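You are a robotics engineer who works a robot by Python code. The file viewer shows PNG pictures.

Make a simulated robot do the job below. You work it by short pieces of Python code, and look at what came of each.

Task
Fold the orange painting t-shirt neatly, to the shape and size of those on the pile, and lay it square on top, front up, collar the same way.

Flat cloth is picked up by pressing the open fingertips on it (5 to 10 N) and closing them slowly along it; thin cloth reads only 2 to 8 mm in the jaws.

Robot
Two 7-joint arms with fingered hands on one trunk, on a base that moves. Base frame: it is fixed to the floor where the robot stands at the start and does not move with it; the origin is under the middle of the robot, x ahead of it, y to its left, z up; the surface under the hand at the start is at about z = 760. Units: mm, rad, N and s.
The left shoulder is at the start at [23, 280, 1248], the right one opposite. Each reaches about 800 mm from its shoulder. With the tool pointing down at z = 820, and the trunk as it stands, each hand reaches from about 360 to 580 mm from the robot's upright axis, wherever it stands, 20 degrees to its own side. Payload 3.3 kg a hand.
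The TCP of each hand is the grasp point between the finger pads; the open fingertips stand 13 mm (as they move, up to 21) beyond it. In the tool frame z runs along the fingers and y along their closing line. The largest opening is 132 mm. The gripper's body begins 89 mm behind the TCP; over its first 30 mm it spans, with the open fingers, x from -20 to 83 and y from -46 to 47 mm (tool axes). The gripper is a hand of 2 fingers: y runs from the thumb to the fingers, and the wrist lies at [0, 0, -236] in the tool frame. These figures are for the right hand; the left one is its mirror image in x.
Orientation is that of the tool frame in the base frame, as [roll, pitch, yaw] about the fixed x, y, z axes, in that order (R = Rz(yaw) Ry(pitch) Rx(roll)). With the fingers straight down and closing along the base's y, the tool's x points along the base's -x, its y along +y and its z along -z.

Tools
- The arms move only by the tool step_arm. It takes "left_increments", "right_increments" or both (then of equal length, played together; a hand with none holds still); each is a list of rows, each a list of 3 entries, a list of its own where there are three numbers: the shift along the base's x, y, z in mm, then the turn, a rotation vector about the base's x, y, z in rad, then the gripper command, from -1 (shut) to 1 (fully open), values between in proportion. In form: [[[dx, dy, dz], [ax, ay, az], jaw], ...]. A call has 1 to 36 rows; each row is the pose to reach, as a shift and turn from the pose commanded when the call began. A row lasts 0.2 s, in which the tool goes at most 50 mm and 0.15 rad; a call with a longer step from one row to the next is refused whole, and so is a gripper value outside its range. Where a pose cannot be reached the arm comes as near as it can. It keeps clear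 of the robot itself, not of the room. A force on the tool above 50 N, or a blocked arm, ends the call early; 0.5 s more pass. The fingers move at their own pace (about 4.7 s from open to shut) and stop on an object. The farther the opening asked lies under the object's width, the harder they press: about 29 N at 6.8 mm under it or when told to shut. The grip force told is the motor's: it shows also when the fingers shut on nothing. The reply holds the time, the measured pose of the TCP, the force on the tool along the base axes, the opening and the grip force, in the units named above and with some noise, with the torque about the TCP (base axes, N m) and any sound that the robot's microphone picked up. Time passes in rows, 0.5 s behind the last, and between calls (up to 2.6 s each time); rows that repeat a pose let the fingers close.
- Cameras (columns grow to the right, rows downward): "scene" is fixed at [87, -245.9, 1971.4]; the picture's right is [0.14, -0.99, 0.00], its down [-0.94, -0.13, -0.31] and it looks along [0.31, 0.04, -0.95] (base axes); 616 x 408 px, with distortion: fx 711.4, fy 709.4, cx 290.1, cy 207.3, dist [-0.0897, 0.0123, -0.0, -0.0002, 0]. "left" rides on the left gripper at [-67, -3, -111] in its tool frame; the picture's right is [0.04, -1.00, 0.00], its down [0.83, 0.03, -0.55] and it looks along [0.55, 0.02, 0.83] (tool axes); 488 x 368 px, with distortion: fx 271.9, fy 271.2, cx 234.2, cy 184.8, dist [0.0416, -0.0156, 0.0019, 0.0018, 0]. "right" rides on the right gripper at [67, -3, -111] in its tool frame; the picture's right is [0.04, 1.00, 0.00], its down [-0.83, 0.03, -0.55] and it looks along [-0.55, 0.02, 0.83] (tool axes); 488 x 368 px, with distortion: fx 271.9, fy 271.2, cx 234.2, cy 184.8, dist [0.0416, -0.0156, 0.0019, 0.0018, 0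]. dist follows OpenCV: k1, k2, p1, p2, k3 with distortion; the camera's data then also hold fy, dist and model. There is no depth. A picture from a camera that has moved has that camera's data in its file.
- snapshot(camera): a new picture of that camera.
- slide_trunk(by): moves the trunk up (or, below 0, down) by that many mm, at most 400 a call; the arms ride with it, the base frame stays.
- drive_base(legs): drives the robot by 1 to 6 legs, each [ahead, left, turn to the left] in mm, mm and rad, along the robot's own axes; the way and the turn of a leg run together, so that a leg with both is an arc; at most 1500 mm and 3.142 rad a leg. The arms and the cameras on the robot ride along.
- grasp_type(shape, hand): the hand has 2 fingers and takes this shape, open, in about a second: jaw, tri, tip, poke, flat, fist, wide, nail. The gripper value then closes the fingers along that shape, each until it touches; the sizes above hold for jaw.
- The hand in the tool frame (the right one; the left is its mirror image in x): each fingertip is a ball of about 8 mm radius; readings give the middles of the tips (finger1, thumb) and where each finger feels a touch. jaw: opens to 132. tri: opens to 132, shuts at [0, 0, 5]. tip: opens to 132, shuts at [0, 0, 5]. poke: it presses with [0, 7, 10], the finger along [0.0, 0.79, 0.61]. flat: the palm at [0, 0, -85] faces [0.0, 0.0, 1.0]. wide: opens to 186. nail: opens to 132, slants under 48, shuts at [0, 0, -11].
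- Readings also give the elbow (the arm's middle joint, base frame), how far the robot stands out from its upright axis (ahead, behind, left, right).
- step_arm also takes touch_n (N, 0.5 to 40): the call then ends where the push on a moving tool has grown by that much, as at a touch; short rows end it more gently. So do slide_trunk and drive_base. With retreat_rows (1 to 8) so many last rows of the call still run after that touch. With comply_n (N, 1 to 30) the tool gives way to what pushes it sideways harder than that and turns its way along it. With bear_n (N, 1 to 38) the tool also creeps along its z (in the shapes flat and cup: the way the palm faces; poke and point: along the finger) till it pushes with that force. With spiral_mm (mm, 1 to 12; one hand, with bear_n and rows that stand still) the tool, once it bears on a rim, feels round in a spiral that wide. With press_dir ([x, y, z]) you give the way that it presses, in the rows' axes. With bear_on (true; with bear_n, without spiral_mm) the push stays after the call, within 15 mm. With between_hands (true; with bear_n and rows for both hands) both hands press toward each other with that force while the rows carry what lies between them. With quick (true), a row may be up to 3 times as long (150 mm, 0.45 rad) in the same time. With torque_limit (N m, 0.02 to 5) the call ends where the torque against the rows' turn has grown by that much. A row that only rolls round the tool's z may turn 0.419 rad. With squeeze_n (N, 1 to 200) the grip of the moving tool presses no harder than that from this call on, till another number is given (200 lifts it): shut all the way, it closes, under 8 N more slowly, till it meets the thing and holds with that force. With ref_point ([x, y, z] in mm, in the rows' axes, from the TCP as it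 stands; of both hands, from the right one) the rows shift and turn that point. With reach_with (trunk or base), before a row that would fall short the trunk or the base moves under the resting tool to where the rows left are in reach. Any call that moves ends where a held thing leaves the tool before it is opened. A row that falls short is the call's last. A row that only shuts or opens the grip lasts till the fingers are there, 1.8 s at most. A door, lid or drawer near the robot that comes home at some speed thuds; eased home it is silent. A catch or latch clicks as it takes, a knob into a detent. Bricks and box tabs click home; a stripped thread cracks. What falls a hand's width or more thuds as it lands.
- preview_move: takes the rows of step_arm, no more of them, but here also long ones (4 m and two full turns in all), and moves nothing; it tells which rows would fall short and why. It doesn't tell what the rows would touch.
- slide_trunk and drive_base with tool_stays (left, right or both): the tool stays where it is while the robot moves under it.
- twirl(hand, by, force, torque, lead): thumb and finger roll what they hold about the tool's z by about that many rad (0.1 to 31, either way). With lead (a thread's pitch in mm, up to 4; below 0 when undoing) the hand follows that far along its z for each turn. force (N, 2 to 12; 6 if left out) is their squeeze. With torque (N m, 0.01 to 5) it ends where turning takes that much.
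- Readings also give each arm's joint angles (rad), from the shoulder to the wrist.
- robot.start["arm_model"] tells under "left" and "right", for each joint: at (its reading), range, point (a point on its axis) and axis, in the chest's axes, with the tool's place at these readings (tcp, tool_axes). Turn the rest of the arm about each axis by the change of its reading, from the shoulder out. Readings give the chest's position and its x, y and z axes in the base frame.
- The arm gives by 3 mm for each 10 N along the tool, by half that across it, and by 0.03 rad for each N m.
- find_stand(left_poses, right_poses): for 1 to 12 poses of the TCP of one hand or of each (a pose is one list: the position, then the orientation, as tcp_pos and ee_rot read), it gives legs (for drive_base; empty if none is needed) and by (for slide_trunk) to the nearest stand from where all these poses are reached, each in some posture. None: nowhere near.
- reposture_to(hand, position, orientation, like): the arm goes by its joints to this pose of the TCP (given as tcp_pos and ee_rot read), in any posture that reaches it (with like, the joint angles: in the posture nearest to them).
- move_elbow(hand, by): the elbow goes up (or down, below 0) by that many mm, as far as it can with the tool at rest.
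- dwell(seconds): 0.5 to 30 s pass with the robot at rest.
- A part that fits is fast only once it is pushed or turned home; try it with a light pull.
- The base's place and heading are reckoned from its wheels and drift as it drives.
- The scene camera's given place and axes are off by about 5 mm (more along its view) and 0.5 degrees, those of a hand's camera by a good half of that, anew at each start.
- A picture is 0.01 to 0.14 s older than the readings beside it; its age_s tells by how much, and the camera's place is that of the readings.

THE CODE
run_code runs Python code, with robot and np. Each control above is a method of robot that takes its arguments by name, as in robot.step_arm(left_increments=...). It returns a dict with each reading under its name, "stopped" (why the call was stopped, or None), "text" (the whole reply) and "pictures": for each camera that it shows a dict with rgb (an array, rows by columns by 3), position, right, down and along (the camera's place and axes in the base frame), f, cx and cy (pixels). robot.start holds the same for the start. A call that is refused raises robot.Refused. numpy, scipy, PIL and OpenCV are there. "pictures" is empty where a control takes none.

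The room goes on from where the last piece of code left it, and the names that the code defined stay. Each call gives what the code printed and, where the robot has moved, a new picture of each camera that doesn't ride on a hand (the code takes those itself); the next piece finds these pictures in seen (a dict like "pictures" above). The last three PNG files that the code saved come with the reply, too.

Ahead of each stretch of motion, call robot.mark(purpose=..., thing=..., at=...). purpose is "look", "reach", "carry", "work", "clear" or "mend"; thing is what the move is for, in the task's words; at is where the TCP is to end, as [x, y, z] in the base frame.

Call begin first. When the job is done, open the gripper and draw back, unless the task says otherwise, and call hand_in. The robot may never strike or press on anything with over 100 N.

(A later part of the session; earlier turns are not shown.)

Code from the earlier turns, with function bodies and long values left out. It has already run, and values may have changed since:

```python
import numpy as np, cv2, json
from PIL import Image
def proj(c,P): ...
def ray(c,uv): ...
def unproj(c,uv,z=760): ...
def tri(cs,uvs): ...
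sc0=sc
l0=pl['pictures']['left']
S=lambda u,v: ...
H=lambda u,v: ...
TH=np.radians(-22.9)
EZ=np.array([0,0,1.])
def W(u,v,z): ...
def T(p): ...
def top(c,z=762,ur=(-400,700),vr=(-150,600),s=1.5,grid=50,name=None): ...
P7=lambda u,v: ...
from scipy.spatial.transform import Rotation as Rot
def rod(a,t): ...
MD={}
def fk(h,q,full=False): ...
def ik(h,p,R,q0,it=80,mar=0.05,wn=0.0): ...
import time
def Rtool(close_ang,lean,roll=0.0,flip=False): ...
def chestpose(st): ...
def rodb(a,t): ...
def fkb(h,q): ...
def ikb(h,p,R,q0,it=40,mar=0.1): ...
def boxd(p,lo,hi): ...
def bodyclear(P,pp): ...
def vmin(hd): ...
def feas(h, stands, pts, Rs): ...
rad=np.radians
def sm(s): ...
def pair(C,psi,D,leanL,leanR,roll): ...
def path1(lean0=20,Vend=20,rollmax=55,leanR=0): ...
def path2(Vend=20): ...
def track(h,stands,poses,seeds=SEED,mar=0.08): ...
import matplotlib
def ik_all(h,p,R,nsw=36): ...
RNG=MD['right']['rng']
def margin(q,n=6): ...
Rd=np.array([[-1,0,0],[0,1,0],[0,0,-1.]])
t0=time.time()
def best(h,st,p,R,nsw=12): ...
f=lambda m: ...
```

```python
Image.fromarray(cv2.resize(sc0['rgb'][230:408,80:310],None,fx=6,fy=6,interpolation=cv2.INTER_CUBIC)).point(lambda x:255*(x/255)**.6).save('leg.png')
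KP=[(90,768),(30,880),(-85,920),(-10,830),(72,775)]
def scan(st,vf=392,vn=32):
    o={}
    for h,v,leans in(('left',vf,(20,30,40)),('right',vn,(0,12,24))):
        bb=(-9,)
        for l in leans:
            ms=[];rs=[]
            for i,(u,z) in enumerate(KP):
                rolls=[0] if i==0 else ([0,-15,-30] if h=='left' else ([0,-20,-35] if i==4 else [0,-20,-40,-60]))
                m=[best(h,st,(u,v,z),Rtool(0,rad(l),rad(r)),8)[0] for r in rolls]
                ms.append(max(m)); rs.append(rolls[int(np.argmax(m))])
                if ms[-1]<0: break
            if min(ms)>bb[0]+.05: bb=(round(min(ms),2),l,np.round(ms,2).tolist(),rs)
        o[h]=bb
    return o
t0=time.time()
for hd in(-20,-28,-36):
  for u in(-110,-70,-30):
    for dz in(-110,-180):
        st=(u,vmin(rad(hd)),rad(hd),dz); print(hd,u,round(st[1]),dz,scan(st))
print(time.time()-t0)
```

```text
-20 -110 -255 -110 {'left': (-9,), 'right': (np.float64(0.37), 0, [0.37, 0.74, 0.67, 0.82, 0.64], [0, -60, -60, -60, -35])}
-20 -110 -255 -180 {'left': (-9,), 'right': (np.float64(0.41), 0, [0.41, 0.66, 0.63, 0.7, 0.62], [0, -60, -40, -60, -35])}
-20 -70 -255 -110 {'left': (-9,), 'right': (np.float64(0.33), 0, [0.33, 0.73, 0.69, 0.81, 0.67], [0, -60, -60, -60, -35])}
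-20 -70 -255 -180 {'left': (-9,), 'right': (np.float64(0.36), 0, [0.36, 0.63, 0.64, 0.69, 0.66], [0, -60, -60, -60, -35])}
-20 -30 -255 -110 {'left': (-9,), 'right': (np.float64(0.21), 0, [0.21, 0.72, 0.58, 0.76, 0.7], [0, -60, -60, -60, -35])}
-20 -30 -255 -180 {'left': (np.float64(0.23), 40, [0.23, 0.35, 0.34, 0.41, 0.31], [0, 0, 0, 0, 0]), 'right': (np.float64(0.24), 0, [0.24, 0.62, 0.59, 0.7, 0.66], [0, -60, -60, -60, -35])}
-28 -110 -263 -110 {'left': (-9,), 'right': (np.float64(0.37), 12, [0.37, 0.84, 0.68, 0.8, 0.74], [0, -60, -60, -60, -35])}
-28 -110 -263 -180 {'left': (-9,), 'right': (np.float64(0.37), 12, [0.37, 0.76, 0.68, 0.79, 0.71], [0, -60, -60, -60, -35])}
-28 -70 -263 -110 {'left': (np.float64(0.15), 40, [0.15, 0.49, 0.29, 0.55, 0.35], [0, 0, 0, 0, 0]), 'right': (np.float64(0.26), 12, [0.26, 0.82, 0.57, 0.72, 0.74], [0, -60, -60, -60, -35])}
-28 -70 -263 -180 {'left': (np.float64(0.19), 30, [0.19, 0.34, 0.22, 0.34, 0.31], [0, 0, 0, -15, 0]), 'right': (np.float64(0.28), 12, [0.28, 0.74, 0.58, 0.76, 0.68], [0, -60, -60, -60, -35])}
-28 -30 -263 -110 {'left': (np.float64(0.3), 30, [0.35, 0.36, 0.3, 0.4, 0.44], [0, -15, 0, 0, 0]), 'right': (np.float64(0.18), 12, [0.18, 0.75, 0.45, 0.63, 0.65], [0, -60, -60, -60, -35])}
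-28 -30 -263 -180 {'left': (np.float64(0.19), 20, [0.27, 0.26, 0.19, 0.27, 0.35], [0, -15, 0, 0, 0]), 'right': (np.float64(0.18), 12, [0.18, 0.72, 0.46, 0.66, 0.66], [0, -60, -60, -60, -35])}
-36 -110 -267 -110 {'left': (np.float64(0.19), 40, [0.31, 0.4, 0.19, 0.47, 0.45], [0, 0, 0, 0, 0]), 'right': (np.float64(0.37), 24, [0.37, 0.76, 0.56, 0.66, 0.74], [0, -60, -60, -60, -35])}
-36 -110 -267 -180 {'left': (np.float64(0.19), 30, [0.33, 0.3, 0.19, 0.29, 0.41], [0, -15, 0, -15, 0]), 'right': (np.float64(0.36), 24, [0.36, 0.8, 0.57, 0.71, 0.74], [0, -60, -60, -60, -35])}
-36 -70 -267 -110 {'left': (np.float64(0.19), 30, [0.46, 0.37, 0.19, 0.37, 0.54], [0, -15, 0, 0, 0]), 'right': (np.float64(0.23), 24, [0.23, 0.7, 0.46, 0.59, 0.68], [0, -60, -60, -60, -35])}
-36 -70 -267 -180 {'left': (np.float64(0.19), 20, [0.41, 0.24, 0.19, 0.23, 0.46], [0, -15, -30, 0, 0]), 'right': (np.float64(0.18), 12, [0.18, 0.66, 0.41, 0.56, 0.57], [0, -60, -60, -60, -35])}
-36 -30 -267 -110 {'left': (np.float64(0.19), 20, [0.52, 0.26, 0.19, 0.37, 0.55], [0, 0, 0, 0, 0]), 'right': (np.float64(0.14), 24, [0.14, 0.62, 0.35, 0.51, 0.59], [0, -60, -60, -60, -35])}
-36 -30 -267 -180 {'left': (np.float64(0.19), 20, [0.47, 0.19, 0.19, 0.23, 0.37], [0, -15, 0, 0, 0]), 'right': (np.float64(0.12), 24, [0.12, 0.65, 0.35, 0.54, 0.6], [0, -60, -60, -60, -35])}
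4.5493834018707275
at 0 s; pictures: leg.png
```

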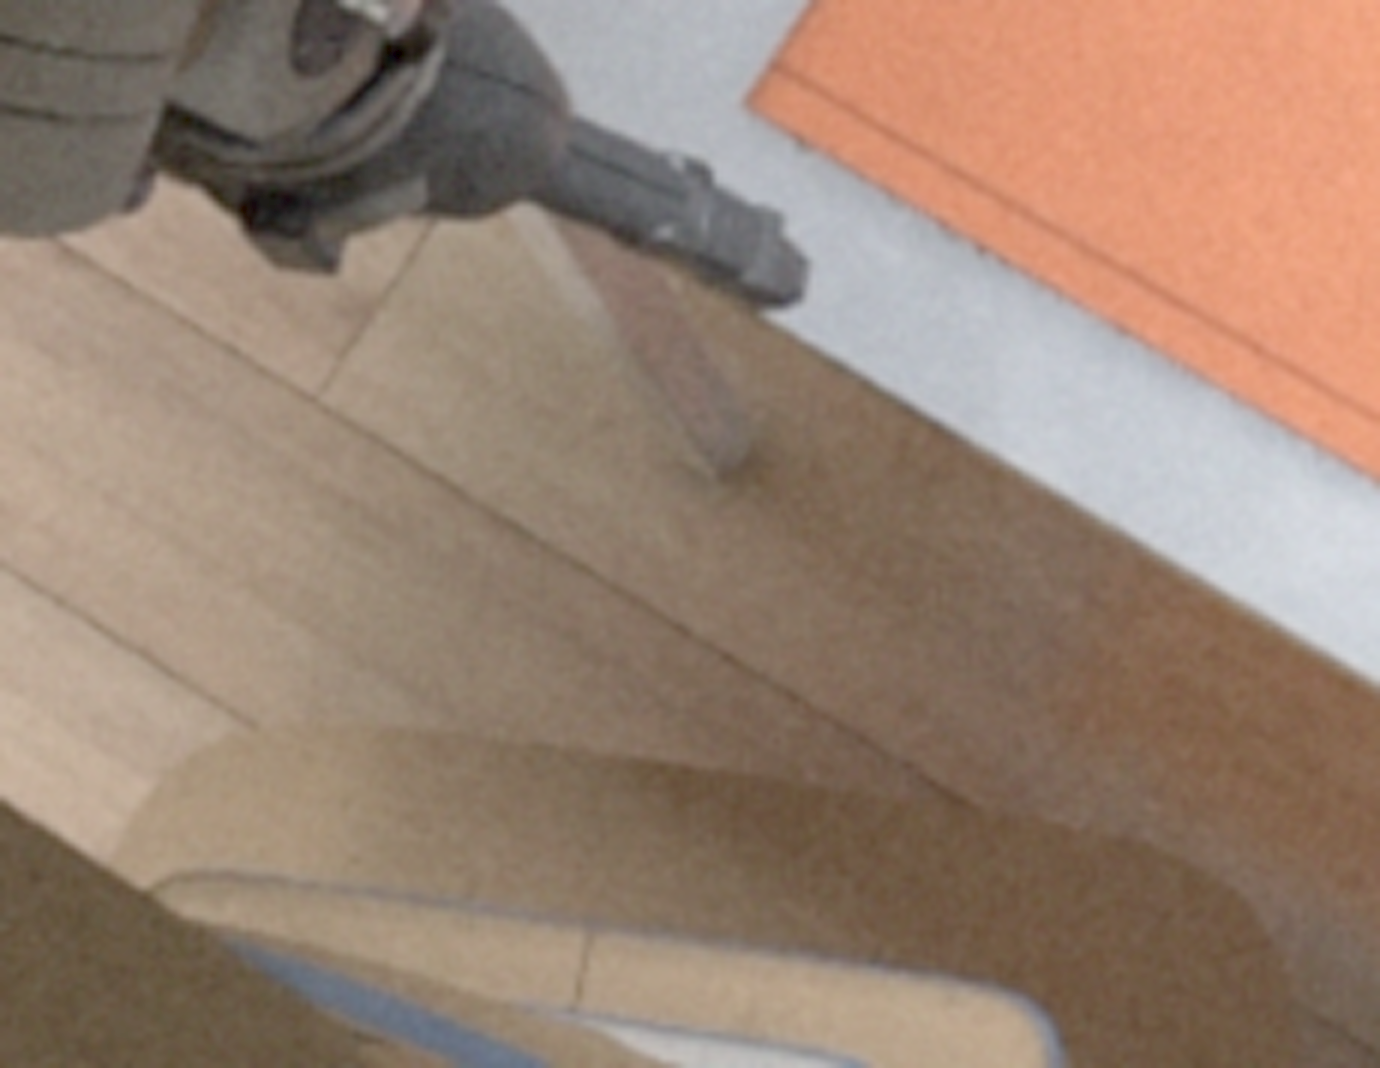

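```python
p,e=tri([sc0,l0],[(80+590/6,230+930/6),H(450,181)]); print('stage1 ring',p.round(),e)
state=dict(robot.start)
def cur(h): 
    return np.array(state[h+'_tcp_pos'],float),Rot.from_euler('xyz',state[h+'_ee_rot']).as_matrix()
def rows_to(h,poses,jaws,base=None):
    p0,R0=base if base else cur(h)
    if np.isscalar(jaws): jaws=[jaws]*len(poses)
    return [[(p-p0).tolist(),Rot.from_matrix(R@R0.T).as_rotvec().tolist(),float(j)] for (p,R),j in zip(poses,jaws)]
def emu(st,pose):
    """table pose seen from stand st -> base pose for the robot as it stands now"""
    u,v,hd,dz=st; p,R=pose
    x=np.array([-np.sin(hd),np.cos(hd),0]); y=np.array([-np.cos(hd),-np.sin(hd),0]); C=np.stack([x,y,EZ],1)
    pr_=(np.array(p,float)-[u,v,0])@C; Rr=C.T@R
    bx,by,bh=state['robot x, y, heading']; B=rod([0,0,1],bh)
    return B@pr_+[bx,by,state['chest position'][2]-1247.2-dz],B@Rr
def TP(u,v,z,lean,roll,psi=0,flip=True): return (np.array([u,v,z],float),Rtool(rad(psi),rad(lean),rad(roll),flip))
def side_path(sg,lf,ln,vf=394,vn=30,rn=45):
    # sg=-1: left line; +1: right line
    U=[(90,830,0,0),(90,768,0,0),(72,830,0,.4),(20,890,0,.8),(-85,920,0,1),(-10,830,0,1),(72,778,0,.7),(100,850,0,.5)]
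    far=[TP(sg*u,vf,z,lf,0) for u,z,a,b in U]; near=[TP(sg*u,vn,z,ln,-sg*rn*b) for u,z,a,b in U]
    return far,near
def pv(st,L,Rr):
    r=robot.preview_move(left_increments=rows_to('left',[emu(st,x) for x in L],-.4),right_increments=rows_to('right',[emu(st,x) for x in Rr],-.4))
    return '\n'.join(l for l in r['text'].split('\n') if 'fingertips' not in l)
far,near=side_path(-1,30,12)
for st in[(45,-263,rad(29),-130),(60,-235,rad(29),-130)]:
    print(st); print(pv(st,near,far))
    for h,ps in(('right',far),('left',near)):
        for x in ps:
            m,q,cl=best(h,st,*x); print(h,x[0],round(m,2),None if q is None else q.round(2),round(cl))
```

```text
stage1 ring [165.   1. 444.] [np.float64(1.903901607730105), np.float64(1.9039016077300879)]
(45, -263, np.float64(0.5061454830783556), -130)
right hand would fall short: row 1, 2, 3, 4, 5, 6, 7, 8 (row 1: joint 1, 2 at its end (1 is at the shoulder); short by 206.0 mm and 0.349 rad; another posture of the arm reaches the last pose; with reach_with the robot looks for a place from which the rows are in reach)
right [-90. 394. 830.] 0.37 [ 1.23 -0.03 -0.61  0.59 -0.73 -1.32  0.04] 124
right [-90. 394. 768.] 0.35 [ 1.11 -0.06 -0.65  0.55 -0.36 -1.22 -0.24] 110
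right [-72. 394. 830.] 0.43 [ 1.26  0.03 -0.67  0.61 -0.97 -1.26  0.28] 132
right [-20. 394. 890.] 0.3 [ 1.92  0.11 -2.27  1.04 -1.1   0.1   1.47] 138
right [ 85. 394. 920.] 0.27 [ 2.12  0.47 -2.3   1.49 -1.1  -0.    1.47] 178
right [ 10. 394. 830.] 0.37 [ 1.77  0.26 -2.14  1.14 -1.1  -0.13  1.42] 164
right [-72. 394. 778.] 0.43 [ 1.15  0.03 -0.72  0.61 -0.73 -1.2   0.11] 124
right [-100.  394.  850.] 0.34 [ 1.24 -0.06 -0.54  0.59 -0.61 -1.38 -0.1 ] 122
left [-90.  30. 830.] 0.2 [ 1.84 -0.2  -1.8   1.73 -1.22  0.01 -1.71] 88
left [-90.  30. 768.] 0.19 [ 1.64 -0.21 -1.86  1.65 -1.22 -0.16 -1.79] 88
left [-72.  30. 830.] 0.45 [ 1.73  0.05 -1.78  1.82 -0.97  0.   -1.89] 117
left [-20.  30. 890.] 0.56 [ 1.66  0.16 -1.62  1.84 -0.85  0.13 -1.97] 110
left [ 85.  30. 920.] 0.34 [ 1.64 -0.06 -1.59  1.73 -0.73  0.1  -1.88] 67
left [ 10.  30. 830.] 0.56 [ 1.39  0.15 -1.65  1.73 -0.73  0.08 -2.21] 103
left [-72.  30. 778.] 0.62 [ 1.5   0.21 -1.84  1.75 -0.73  0.02 -2.21] 136
left [-100.   30.  850.] 0.59 [ 1.8   0.19 -1.83  1.87 -0.85  0.11 -1.96] 130
(60, -235, np.float64(0.5061454830783556), -130)
right hand would fall short: row 1, 2, 3, 4, 5, 6, 7, 8 (row 1: joint 1, 2 at its end (1 is at the shoulder); short by 212.0 mm and 0.349 rad; another posture of the arm reaches the last pose; with reach_with the robot looks for a place from which the rows are in reach)
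right [-90. 394. 830.] 0.34 [ 1.21 -0.06 -0.61  0.66 -0.85 -1.38  0.2 ] 119
right [-90. 394. 768.] 0.34 [ 1.08 -0.06 -0.69  0.65 -0.49 -1.29 -0.07] 105
right [-72. 394. 830.] 0.39 [ 1.16 -0.01 -0.55  0.77 -0.97 -1.43  0.27] 122
right [-20. 394. 890.] 0.28 [ 1.96  0.07 -2.29  1.15 -1.1   0.1   1.59] 129
right [ 85. 394. 920.] 0.25 [ 2.08  0.47 -2.16  1.57 -1.22 -0.07  1.55] 179
right [ 10. 394. 830.] 0.37 [ 1.82  0.21 -2.19  1.25 -1.1  -0.12  1.57] 156
right [-72. 394. 778.] 0.41 [ 1.08  0.01 -0.67  0.76 -0.73 -1.33  0.13] 114
right [-100.  394.  850.] 0.31 [ 1.22 -0.09 -0.55  0.66 -0.73 -1.45  0.05] 117
left [-90.  30. 830.] 0.25 [ 1.94 -0.15 -1.89  1.92 -1.1   0.01 -1.58] 71
left [-90.  30. 768.] 0.25 [ 1.66 -0.15 -1.88  1.82 -1.22 -0.2  -1.69] 71
left [-72.  30. 830.] 0.51 [ 1.83  0.11 -1.89  1.99 -0.85 -0.02 -1.8 ] 100
left [-20.  30. 890.] 0.53 [ 1.66  0.25 -1.62  1.99 -0.85  0.09 -1.92] 93
left [ 85.  30. 920.] 0.42 [ 1.64  0.02 -1.58  1.89 -0.73  0.04 -1.82] 49
left [ 10.  30. 830.] 0.64 [ 1.38  0.25 -1.65  1.87 -0.73  0.03 -2.19] 86
left [-72.  30. 778.] 0.63 [ 1.5   0.31 -1.85  1.89 -0.73 -0.03 -2.2 ] 120
left [-100.   30.  850.] 0.5 [ 1.81  0.29 -1.84  2.01 -0.85  0.06 -1.93] 119
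at 0 s; pictures: scene
```

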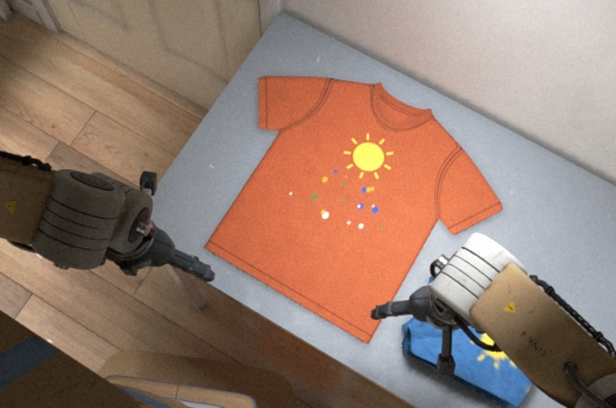

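```python
def pv1(h,st,ps):
    r=robot.preview_move(**{h+'_increments':rows_to(h,[emu(st,x) for x in ps],-.4)})
    return '\n'.join(l for l in r['text'].split('\n') if 'fingertips' not in l)
def dens(ps,n=3):
    out=[ps[0]]
    for (p,R),(p2,R2) in zip(ps[:-1],ps[1:]):
        w=Rot.from_matrix(R2@R.T).as_rotvec()
        for s in np.linspace(0,1,n+1)[1:]: out.append((p+(p2-p)*s,Rot.from_rotvec(w*s).as_matrix()@R))
    return out
for lf in(20,25,30):
  far,near=side_path(1,lf,12)
  for st in[(-45,-263,rad(-29),-130),(-60,-235,rad(-29),-130),(-50,-235,rad(-29),-100),(-60,-225,rad(-29),-160)]:
    print(lf,np.round(st,2),pv1('left',st,dens(far)))
far,near=side_path(-1,25,12)
for st in[(60,-235,rad(29),-130),(50,-235,rad(29),-100),(60,-225,rad(29),-160),(20,-235,rad(29),-130),(0,-235,rad(29),-130)]:
    print('near',np.round(st,2),pv1('left',st,dens(near)))
q0=np.array(state['right_joint angles']); q1=np.array([1.9,.1,-2.2,1.1,-1.1,0,1.4])
for s in np.linspace(0,1,9):
    p,R,P,A=fk('right',q0+(q1-q0)*s,True); print((p+[7,-3,1247]).round(),R[:,2].round(2),(P[3]+[7,-3,1247]).round())
```

```text
20 [ -45.   -263.     -0.51 -130.  ] left hand would fall short: row 1, 2, 3, 4, 5, 6, 7, 8, 19, 20, 21, 22 (row 1: joint 3 at its end (1 is at the shoulder); short by 49.0 mm and 0.07 rad; another posture of the arm reaches the last pose; with reach_with the robot looks for a place from which the rows are in reach)
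20 [ -60.   -235.     -0.51 -130.  ] left hand would fall short: row 1, 2, 3, 4, 5, 6, 7, 19, 20, 21, 22 (row 1: joint 3 at its end (1 is at the shoulder); short by 35.0 mm and 0.052 rad; another posture of the arm reaches the last pose; with reach_with the robot looks for a place from which the rows are in reach)
20 [ -50.   -235.     -0.51 -100.  ] left hand would fall short: row 1, 2, 3, 4, 5, 6, 19, 20, 21, 22 (row 1: joint 3 at its end (1 is at the shoulder); short by 25.0 mm and 0.035 rad; another posture of the arm reaches the last pose; with reach_with the robot looks for a place from which the rows are in reach)
20 [ -60.   -225.     -0.51 -160.  ] left hand would fall short: row 1, 2, 3, 4, 5, 6, 20, 21, 22 (row 1: joint 3 at its end (1 is at the shoulder); short by 22.0 mm and 0.035 rad; another posture of the arm reaches the last pose; with reach_with the robot looks for a place from which the rows are in reach)
25 [ -45.   -263.     -0.51 -130.  ] left hand would fall short: row 1, 2, 3, 4, 5, 6, 19, 20, 21, 22 (row 1: joint 3 at its end (1 is at the shoulder); short by 26.0 mm and 0.035 rad; another posture of the arm reaches the last pose; with reach_with the robot looks for a place from which the rows are in reach)
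25 [ -60.   -235.     -0.51 -130.  ] left hand would fall short: row 1, 2, 3, 4, 5, 21, 22 (row 1: joint 3 at its end (1 is at the shoulder); short by 12.0 mm and 0.017 rad; another posture of the arm reaches the last pose; with reach_with the robot looks for a place from which the rows are in reach)
25 [ -50.   -235.     -0.51 -100.  ] left hand would fall short: row 2, 3, 4, 5, 22 (row 2: joint 3 at its end (1 is at the shoulder); short by 11.0 mm and 0.0 rad; another posture of the arm reaches the last pose; with reach_with the robot looks for a place from which the rows are in reach)
25 [ -60.   -225.     -0.51 -160.  ] left hand would fall short: row 4, 22 (row 4: joint 3 at its end (1 is at the shoulder); short by 5.0 mm and 0.0 rad; another posture of the arm reaches the last pose; with reach_with the robot looks for a place from which the rows are in reach)
30 [ -45.   -263.     -0.51 -130.  ] left hand would fall short: row 2, 3, 4, 22 (row 2: joint 3 at its end (1 is at the shoulder); short by 11.0 mm and 0.0 rad; another posture of the arm reaches the last pose; with reach_with the robot looks for a place from which the rows are in reach)
30 [ -60.   -235.     -0.51 -130.  ] left hand would fall short: row 4, 22 (row 4: joint 3 at its end (1 is at the shoulder); short by 11.0 mm and 0.0 rad; another posture of the arm reaches the last pose; with reach_with the robot looks for a place from which the rows are in reach)
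30 [ -50.   -235.     -0.51 -100.  ] left hand would fall short: row 4 (row 4: joint 3 at its end (1 is at the shoulder); short by 10.0 mm and 0.0 rad; another posture of the arm reaches the last pose; with reach_with the robot looks for a place from which the rows are in reach)
30 [ -60.   -225.     -0.51 -160.  ] every row is in reach
near [  60.   -235.      0.51 -130.  ] every row is in reach
near [  50.   -235.      0.51 -100.  ] every row is in reach
near [  60.   -225.      0.51 -160.  ] every row is in reach
near [  20.   -235.      0.51 -130.  ] every row is in reach
near [   0.   -235.      0.51 -130.  ] left hand would fall short: row 1 (row 1: the arm would meet the robot's body; short by 22.0 mm and 0.122 rad; another posture of the arm reaches the last pose; with reach_with the robot looks for a place from which the rows are in reach)
[ 277. -412.  994.] [ 0.02 -0.   -1.  ] [ 120. -521. 1384.]
[ 290. -451.  976.] [ 0.13  0.13 -0.98] [  66. -557. 1333.]
[ 304. -444.  932.] [ 0.2   0.29 -0.94] [  49. -571. 1261.]
[ 330. -390.  886.] [ 0.2   0.44 -0.88] [  74. -563. 1192.]
[ 364. -309.  856.] [ 0.14  0.53 -0.84] [ 133. -532. 1149.]
[ 398. -235.  846.] [ 0.06  0.52 -0.86] [ 206. -485. 1146.]
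[ 442. -196.  855.] [ 0.05  0.36 -0.93] [ 270. -424. 1184.]
[ 513. -201.  900.] [ 0.2   0.09 -0.98] [ 306. -356. 1250.]
[ 607. -234. 1019.] [ 0.49 -0.22 -0.85] [ 305. -286. 1328.]
at 0 s; pictures: scene
```

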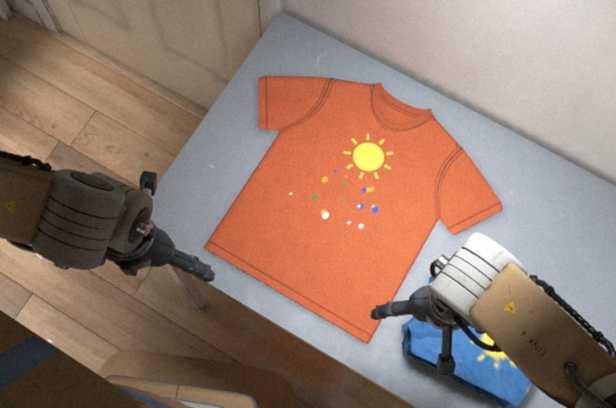

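```python
import re
def short(t):
    if 'every row' in t: return 'ok'
    m=re.search(r'short: row ([\d, ]+) \(row \d+: (.*?); short by ([\d.]+) mm',t); return f'[{m.group(1)}|{m.group(2)[:18]}|{m.group(3)}]' if m else t
for hd in(27,32,37):
  for u in(25,45,65):
    for dz in(-130,-170):
      v=-232
      a=[short(pv1('left',(-u,v,rad(-hd),dz),dens(side_path(1,lf,12,vf=400)[0],2))) for lf in(22,28)]
      b=[short(pv1('left',(u,v,rad(hd),dz),dens(side_path(-1,25,ln,vn=24)[1],2))) for ln in(5,15)]
      print(hd,u,dz,'far',*a,'near',*b)
```

```text
27 25 -130 far [3, 15|joint 3 at its end|31.0] ok near ok ok
27 25 -170 far [15|joint 3 at its end|20.0] ok near ok ok
27 45 -130 far [1, 2, 3, 4, 13, 14, 15|the arm would meet|26.0] [2, 3, 15|the arm would meet|10.0] near ok ok
27 45 -170 far [1, 2, 3, 4, 13, 14, 15|joint 3 at its end|26.0] [15|the arm would meet|25.0] near ok ok
27 65 -130 far [1, 2, 3, 4, 5, 13, 14, 15|the arm would meet|67.0] [1, 2, 3, 4, 5, 13, 14, 15|the arm would meet|41.0] near ok ok
27 65 -170 far [1, 2, 3, 4, 5, 13, 14, 15|the arm would meet|68.0] [1, 2, 3, 4, 14, 15|the arm would meet|40.0] near ok ok
32 25 -130 far ok ok near ok ok
32 25 -170 far ok ok near ok ok
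32 45 -130 far ok ok near ok ok
32 45 -170 far ok ok near ok ok
32 65 -130 far [1, 2, 3, 14, 15|joint 3 at its end|10.0] ok near ok ok
32 65 -170 far [1, 2, 3, 15|joint 3 at its end|10.0] ok near ok ok
37 25 -130 far ok ok near [1, 2, 3|the arm would meet|94.0] [1, 2, 3|the arm would meet|59.0]
37 25 -170 far ok ok near [1, 2, 3|the arm would meet|60.0] ok
37 45 -130 far ok ok near ok ok
37 45 -170 far ok ok near ok ok
37 65 -130 far ok ok near ok ok
37 65 -170 far ok ok near ok ok
at 0 s; pictures: scene
```

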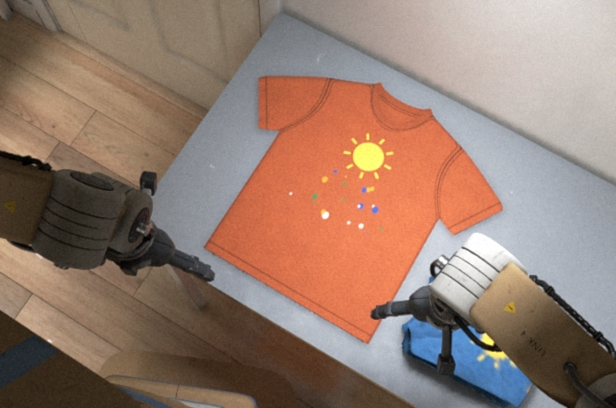

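```python
KEYS=['left_tcp_pos','left_ee_rot','right_tcp_pos','right_ee_rot']
def upd(r,show=True):
    for k,v in r.items():
        if k not in('pictures','text'): state[k]=v
    if show: brief(r)
    return r
def brief(r):
    print('t',r.get('time'),'stopped:',r.get('stopped'))
    for h in('left','right'):
        if h+'_tcp_pos' in r:
            print(' ',h,'uvz',T(r[h+'_tcp_pos']).round(1),'F',r[h+'_force'],'w',r[h+'_grip_width'],'gf',r[h+'_finger_force'],'q',np.round(r[h+'_joint angles'],2).tolist())
    known={'time','stopped','text','pictures','chest axes','stands out'}|{h+'_'+k for h in('left','right') for k in('tcp_pos','ee_rot','force','ft_torque','grip_width','finger_force','shape','joint angles','elbow')}
    print('  ',{k:v for k,v in r.items() if k not in known})
def eul(R): return Rot.from_matrix(R).as_euler('xyz').tolist()
stB=(45,-232,rad(33),-145)
tp=TP(-85,350,885,24,0); m,q,cl=best('right',stB,*tp,nsw=24); print(m,q)
p,R=emu(stB,tp); print(p,eul(R))
robot.mark(purpose='reach',thing='orange t-shirt',at=W(-90,394,768).tolist())
try:
    r=upd(robot.reposture_to(hand='right',position=p.tolist(),orientation=eul(R),like=[1.9,.1,-2.1,1.2,-1.15,0,1.4]))
except robot.Refused as e: print('refused',e)
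```

```text
0.28943283115015506 [ 2.00817481  0.01536618 -2.27619717  1.14847046 -1.15583333  0.25970441
  1.68783351]
[ 558.11701835 -206.39373132 1030.        ] [-3.1415926535897927, 0.418879020478639, 2.5666340004316646]
t 4.8 stopped: None
  left uvz [-141.9 -107.7 1052. ] F [0.0, 0.0, 0.0] w 132.0 gf 0.1 q [2.06, -0.26, -1.6, 1.58, -1.4, 0.45, -1.27]
  right uvz [ -86.   214.3 1030.3] F [-0.3, 0.2, 0.0] w 132.0 gf 0.1 q [1.98, 0.05, -2.12, 1.13, -1.28, 0.16, 1.63]
   {'left_fingertips': [[0.1, 74.4, 5.0], [-0.2, -75.0, 5.2]], 'right_fingertips': [[-0.4, 73.6, 4.9], [-0.2, -74.6, 5.3]], 'trunk travel left (down, up)': [-529.0, 232.0], 'robot x, y, heading': [-1.0, 1.0, 0.001], 'chest position': [8.0, -1.1, 1246.9]}
at 5 s; pictures: scene
```

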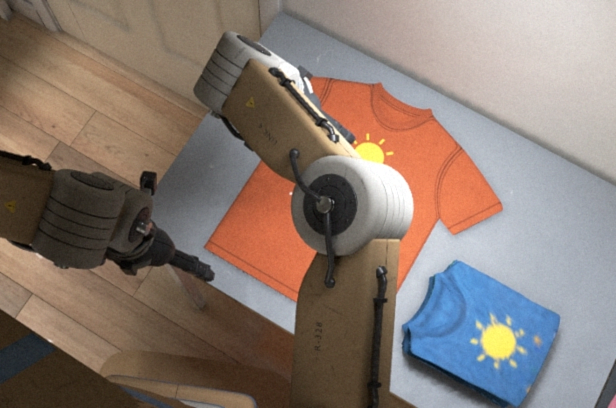

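```python
def snap(cam,n=1):
    ps=[robot.snapshot(camera=cam)['pictures'][cam] for _ in range(n)]
    c=dict(ps[-1]); c['rgb']=np.mean([p['rgb'].astype(float) for p in ps],0).round().astype(np.uint8); return c
def save(c,name,k=2,box=None):
    a=c['rgb'] if box is None else c['rgb'][box[1]:box[3],box[0]:box[2]]
    Image.fromarray(a).resize((a.shape[1]*k,a.shape[0]*k),Image.LANCZOS).save(name)
sc1=snap('scene',4); r1=snap('right')
top(sc1,813,ur=(150,620),vr=(-30,300),s=3,grid=25,name='t_pile.png')
save(sc1,'s.png',6,(390,240,616,408))
top(r1,762,ur=(-320,300),vr=(150,550),s=2,name='t_r.png')
print(short(pv1('right',stB,dens(side_path(-1,24,8,vf=400)[0],2))))
print(T(unproj(sc1,[(597,407),(615,378)],762)))
```

```text
ok
[[550.231544   100.45980726 762.        ]
 [557.84929512 160.24486214 762.        ]]
at 5 s; pictures: scene, t_pile.png, s.png, t_r.png
```

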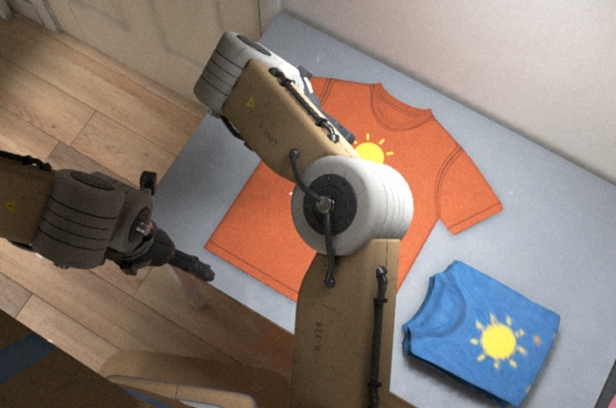

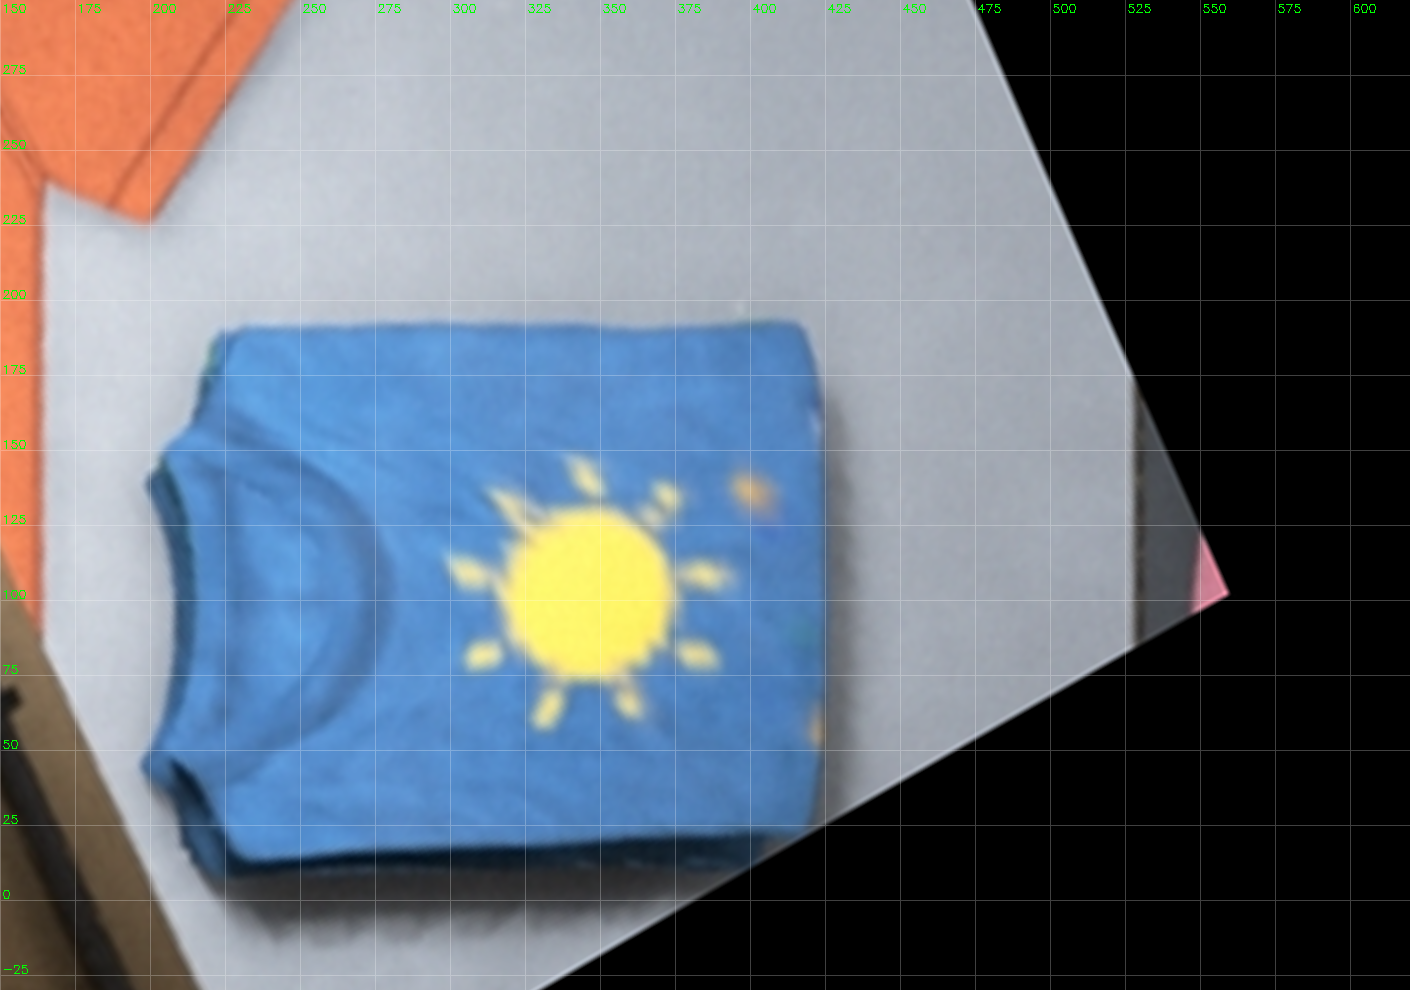

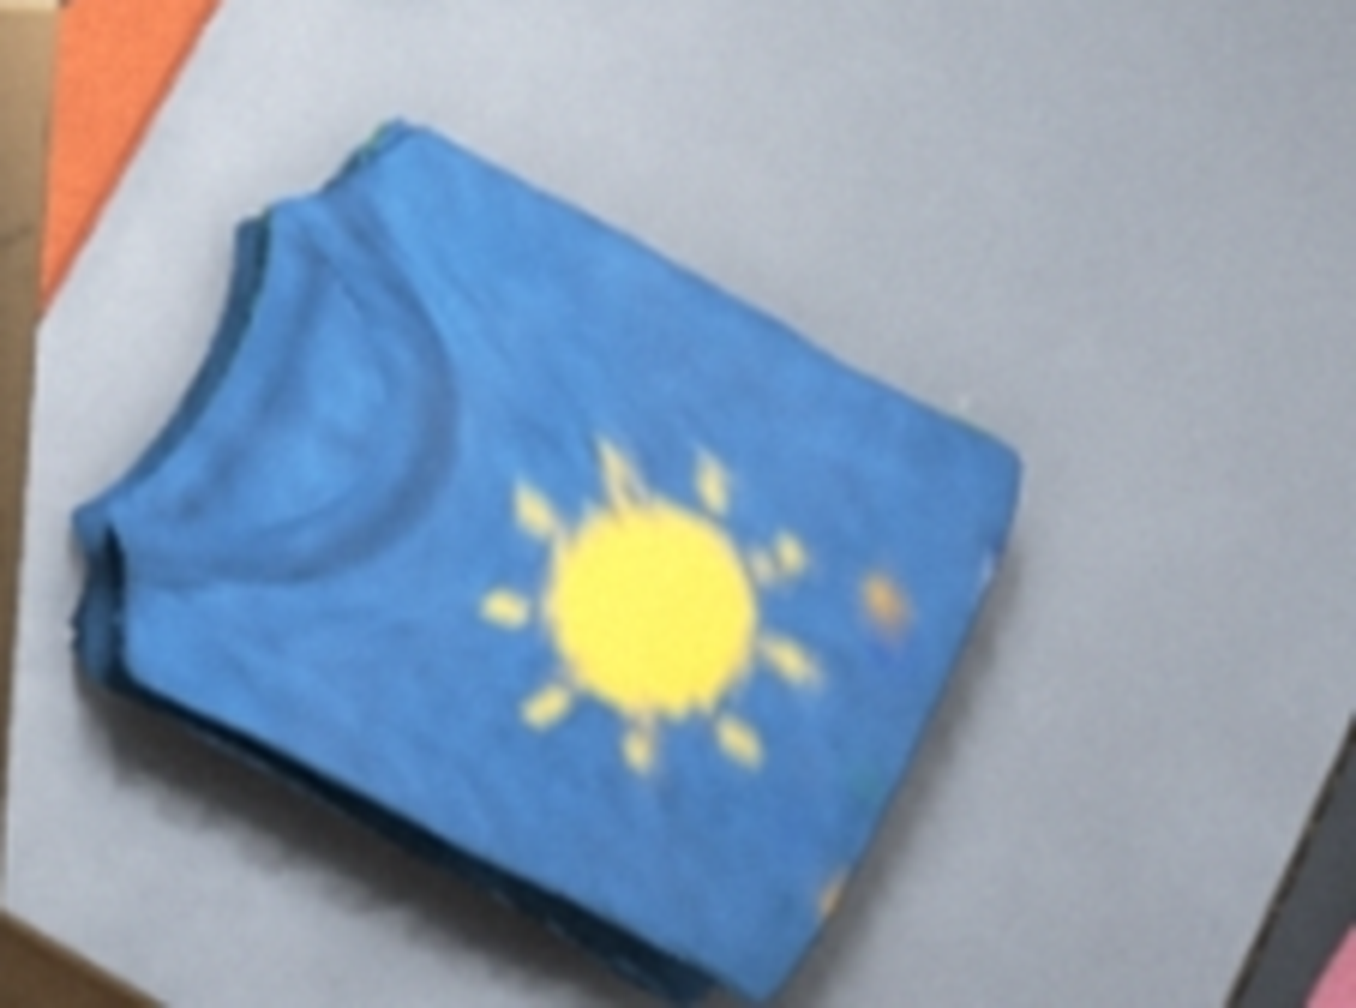

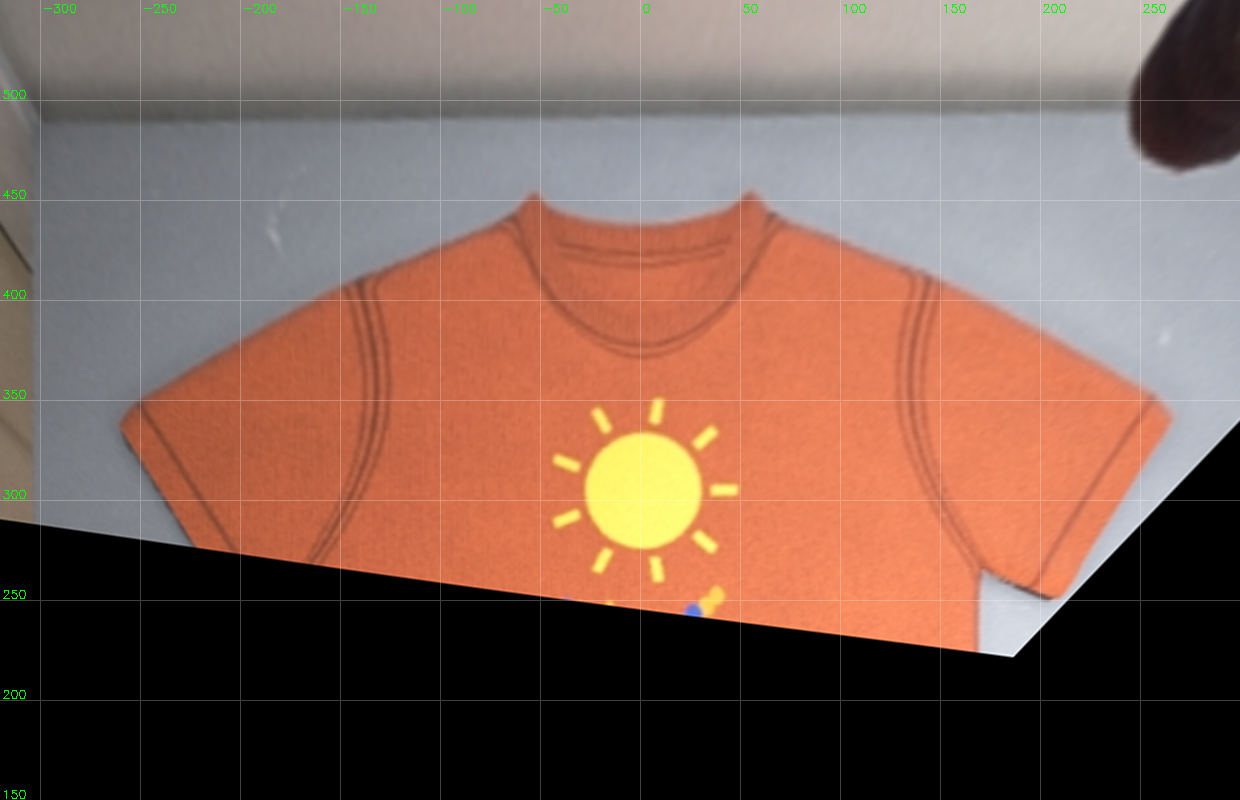

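```python
def legclear(st,leg):
    u,v,hd,dz=st; d=np.array([leg[0]-u,leg[1]-v]); x=-d[0]*np.sin(hd)+d[1]*np.cos(hd); y=-d[0]*np.cos(hd)-d[1]*np.sin(hd)
    r=70; c=np.hypot(max(abs(x)-(240-r),0),max(abs(y)-(215-r),0))-r
    c2=np.hypot(max(abs(x)-250,0),max(abs(y)-60,0))-30
    return min(c,c2)-22
LEGR=(512,-24); LEGL=(-266,-24)
K=[(190,1025),(290,910),(405,835)]
def scanF(st):
    o=[]
    for h,v,leans,rolls in(('left',45,(15,35),[(0,-20),(0,-20),(0,-20)]),('right',170,(-10,10),[(30,50,70),(20,40,55),(10,30)])):
        bb=(-9,)
        for l in leans:
            ms=[];rs=[]
            for (u,z),rl in zip(K,rolls):
                m=[best(h,st,(u,v,z),Rtool(0,rad(l),-rad(r)),8)[0] for r in rl]
                ms.append(max(m)); rs.append(rl[int(np.argmax(m))])
                if ms[-1]<0: break
            if min(ms)>bb[0]+.03: bb=(round(float(min(ms)),2),l,np.round(ms,2).tolist(),rs)
        o.append(bb)
    return o
t0=time.time()
for hd in(-10,0,10,20,30):
  for u in(260,300,340,380,420,460):
    v=-235
    while legclear((u,v,rad(hd),0),LEGR)<25: v-=5
    st=(u,v,rad(hd),-40); o=scanF(st)
    if min(o[0][0],o[1][0])>0: print(hd,u,v,o)
print(time.time()-t0)
```

```text
-10 260 -255 [(0.17, 15, [0.17, 0.29, 0.19], [0, -20, -20]), (0.61, 10, [0.61, 0.76, 0.72], [70, 55, 30])]
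-10 300 -280 [(0.12, 15, [0.12, 0.25, 0.32], [0, 0, -20]), (0.42, 10, [0.42, 0.59, 0.65], [70, 55, 30])]
-10 340 -295 [(0.07, 15, [0.07, 0.37, 0.41], [0, 0, -20]), (0.24, 10, [0.24, 0.42, 0.5], [70, 55, 30])]
0 260 -245 [(0.06, 15, [0.32, 0.36, 0.06], [0, -20, -20]), (0.74, 10, [0.83, 0.81, 0.74], [70, 55, 30])]
0 300 -290 [(0.2, 15, [0.36, 0.45, 0.2], [0, -20, -20]), (0.69, 10, [0.69, 0.86, 0.74], [70, 55, 30])]
0 340 -310 [(0.34, 15, [0.34, 0.42, 0.35], [0, -20, -20]), (0.52, 10, [0.52, 0.7, 0.74], [70, 55, 30])]
0 380 -315 [(0.29, 15, [0.29, 0.37, 0.45], [0, 0, -20]), (0.36, 10, [0.36, 0.56, 0.64], [70, 55, 30])]
10 300 -280 [(0.19, 35, [0.21, 0.3, 0.19], [0, -20, -20]), (0.72, 10, [0.83, 0.78, 0.72], [70, 55, 30])]
10 340 -320 [(0.26, 35, [0.26, 0.43, 0.31], [0, -20, -20]), (0.74, 10, [0.8, 0.92, 0.74], [70, 55, 30])]
10 380 -335 [(0.31, 15, [0.55, 0.55, 0.31], [-20, -20, -20]), (0.63, 10, [0.63, 0.82, 0.74], [70, 55, 30])]
10 420 -335 [(0.42, 15, [0.55, 0.55, 0.42], [-20, -20, -20]), (0.49, 10, [0.49, 0.69, 0.74], [70, 55, 30])]
10 460 -350 [(0.52, 15, [0.52, 0.55, 0.54], [-20, -20, -20]), (0.25, 10, [0.25, 0.51, 0.61], [70, 55, 30])]
20 340 -305 [(0.2, 35, [0.37, 0.43, 0.2], [0, -20, -20]), (0.64, 10, [0.79, 0.73, 0.64], [70, 55, 30])]
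20 380 -340 [(0.26, 35, [0.47, 0.55, 0.26], [0, -20, -20]), (0.74, 10, [0.93, 0.92, 0.74], [70, 55, 30])]
20 420 -350 [(0.36, 35, [0.52, 0.62, 0.36], [-20, -20, -20]), (0.74, 10, [0.78, 0.92, 0.74], [70, 55, 30])]
20 460 -350 [(0.5, 35, [0.55, 0.59, 0.5], [-20, -20, -20]), (0.63, 10, [0.63, 0.84, 0.74], [70, 55, 30])]
30 380 -320 [(0.15, 35, [0.58, 0.46, 0.15], [-20, -20, -20]), (0.66, -10, [0.83, 0.83, 0.66], [70, 55, 30])]
30 420 -350 [(0.2, 35, [0.74, 0.53, 0.2], [-20, -20, -20]), (0.73, 10, [0.94, 0.83, 0.73], [70, 55, 30])]
30 460 -365 [(0.29, 35, [0.74, 0.59, 0.29], [-20, -20, -20]), (0.74, 10, [0.92, 0.96, 0.74], [70, 55, 30])]
2.7589540481567383
at 5 s; pictures: none, as the robot has not moved
```

```python
def stand_now():
    bx,by,bh=state['robot x, y, heading']; t=T([bx,by,0]); return (t[0],t[1],bh-TH,state['chest position'][2]-1247.2)
def leg_to(st,fr=None):
    u0,v0,h0,_=fr if fr else stand_now(); du,dv=st[0]-u0,st[1]-v0; dh=st[2]-h0; hm=h0+dh/2
    k=1/np.sinc(dh/2/np.pi)
    return [float(k*(-du*np.sin(hm)+dv*np.cos(hm))),float(k*(-du*np.cos(hm)-dv*np.sin(hm))),float(dh)]
print(stand_now(),leg_to(stB))
robot.mark(purpose='reach',thing='orange t-shirt',at=W(-90,397,768).tolist())
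r=upd(robot.drive_base(legs=[leg_to(stB)])); print(np.round(stand_now(),3))
if not r['stopped']:
    r=upd(robot.slide_trunk(by=-145)); print(np.round(stand_now(),3))
r2=snap('right'); l2=snap('left')
top(r2,764,ur=(-320,200),vr=(250,520),s=2.5,name='t_r.png'); top(l2,764,ur=(-320,200),vr=(-120,200),s=2.5,name='t_l.png'); save(l2,'l.png')
```

```text
(np.float64(-60.03743011223527), np.float64(-381.09809365243285), np.float64(0.40068039870670147), -0.2999999999999545) [82.49992592958944, -162.9176381940604, 0.1752782544514273]
t 6.8 stopped: None
  left uvz [ -82.5   23.1 1051.8] F [-0.1, 0.1, -0.1] w 132.0 gf 0.0 q [2.06, -0.26, -1.6, 1.58, -1.4, 0.45, -1.27]
  right uvz [ -83.3  349.8 1029. ] F [-0.3, 0.0, 0.4] w 132.0 gf 0.0 q [1.97, 0.04, -2.13, 1.12, -1.28, 0.16, 1.63]
   {'left_fingertips': [[0.1, 74.4, 5.0], [-0.2, -75.0, 5.2]], 'right_fingertips': [[-0.4, 73.6, 4.9], [-0.2, -74.6, 5.3]], 'trunk travel left (down, up)': [-529.0, 232.0], 'robot x, y, heading': [93.1, -156.6, 0.17], 'chest position': [104.6, -153.8, 1246.9]}
[  48.525 -233.089    0.57    -0.3  ]
t 9.0 stopped: None
  left uvz [-83.4  21.9 907.4] F [-0.3, 0.2, 0.0] w 132.0 gf 0.1 q [2.07, -0.26, -1.55, 1.61, -1.45, 0.42, -1.25]
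  right uvz [-83.9 348.3 885.3] F [-0.3, 0.3, 0.3] w 132.0 gf 0.1 q [1.92, 0.11, -1.86, 1.12, -1.47, -0.05, 1.56]
   {'left_fingertips': [[0.1, 74.4, 5.0], [-0.2, -75.0, 5.2]], 'right_fingertips': [[-0.4, 73.6, 4.9], [-0.2, -74.6, 5.3]], 'trunk travel left (down, up)': [-384.0, 377.0], 'robot x, y, heading': [92.8, -156.3, 0.17], 'chest position': [112.6, -151.2, 1102.8]}
[  48.365 -233.482    0.57  -144.4  ]
at 9 s; pictures: scene, t_r.png, t_l.png, l.png
```

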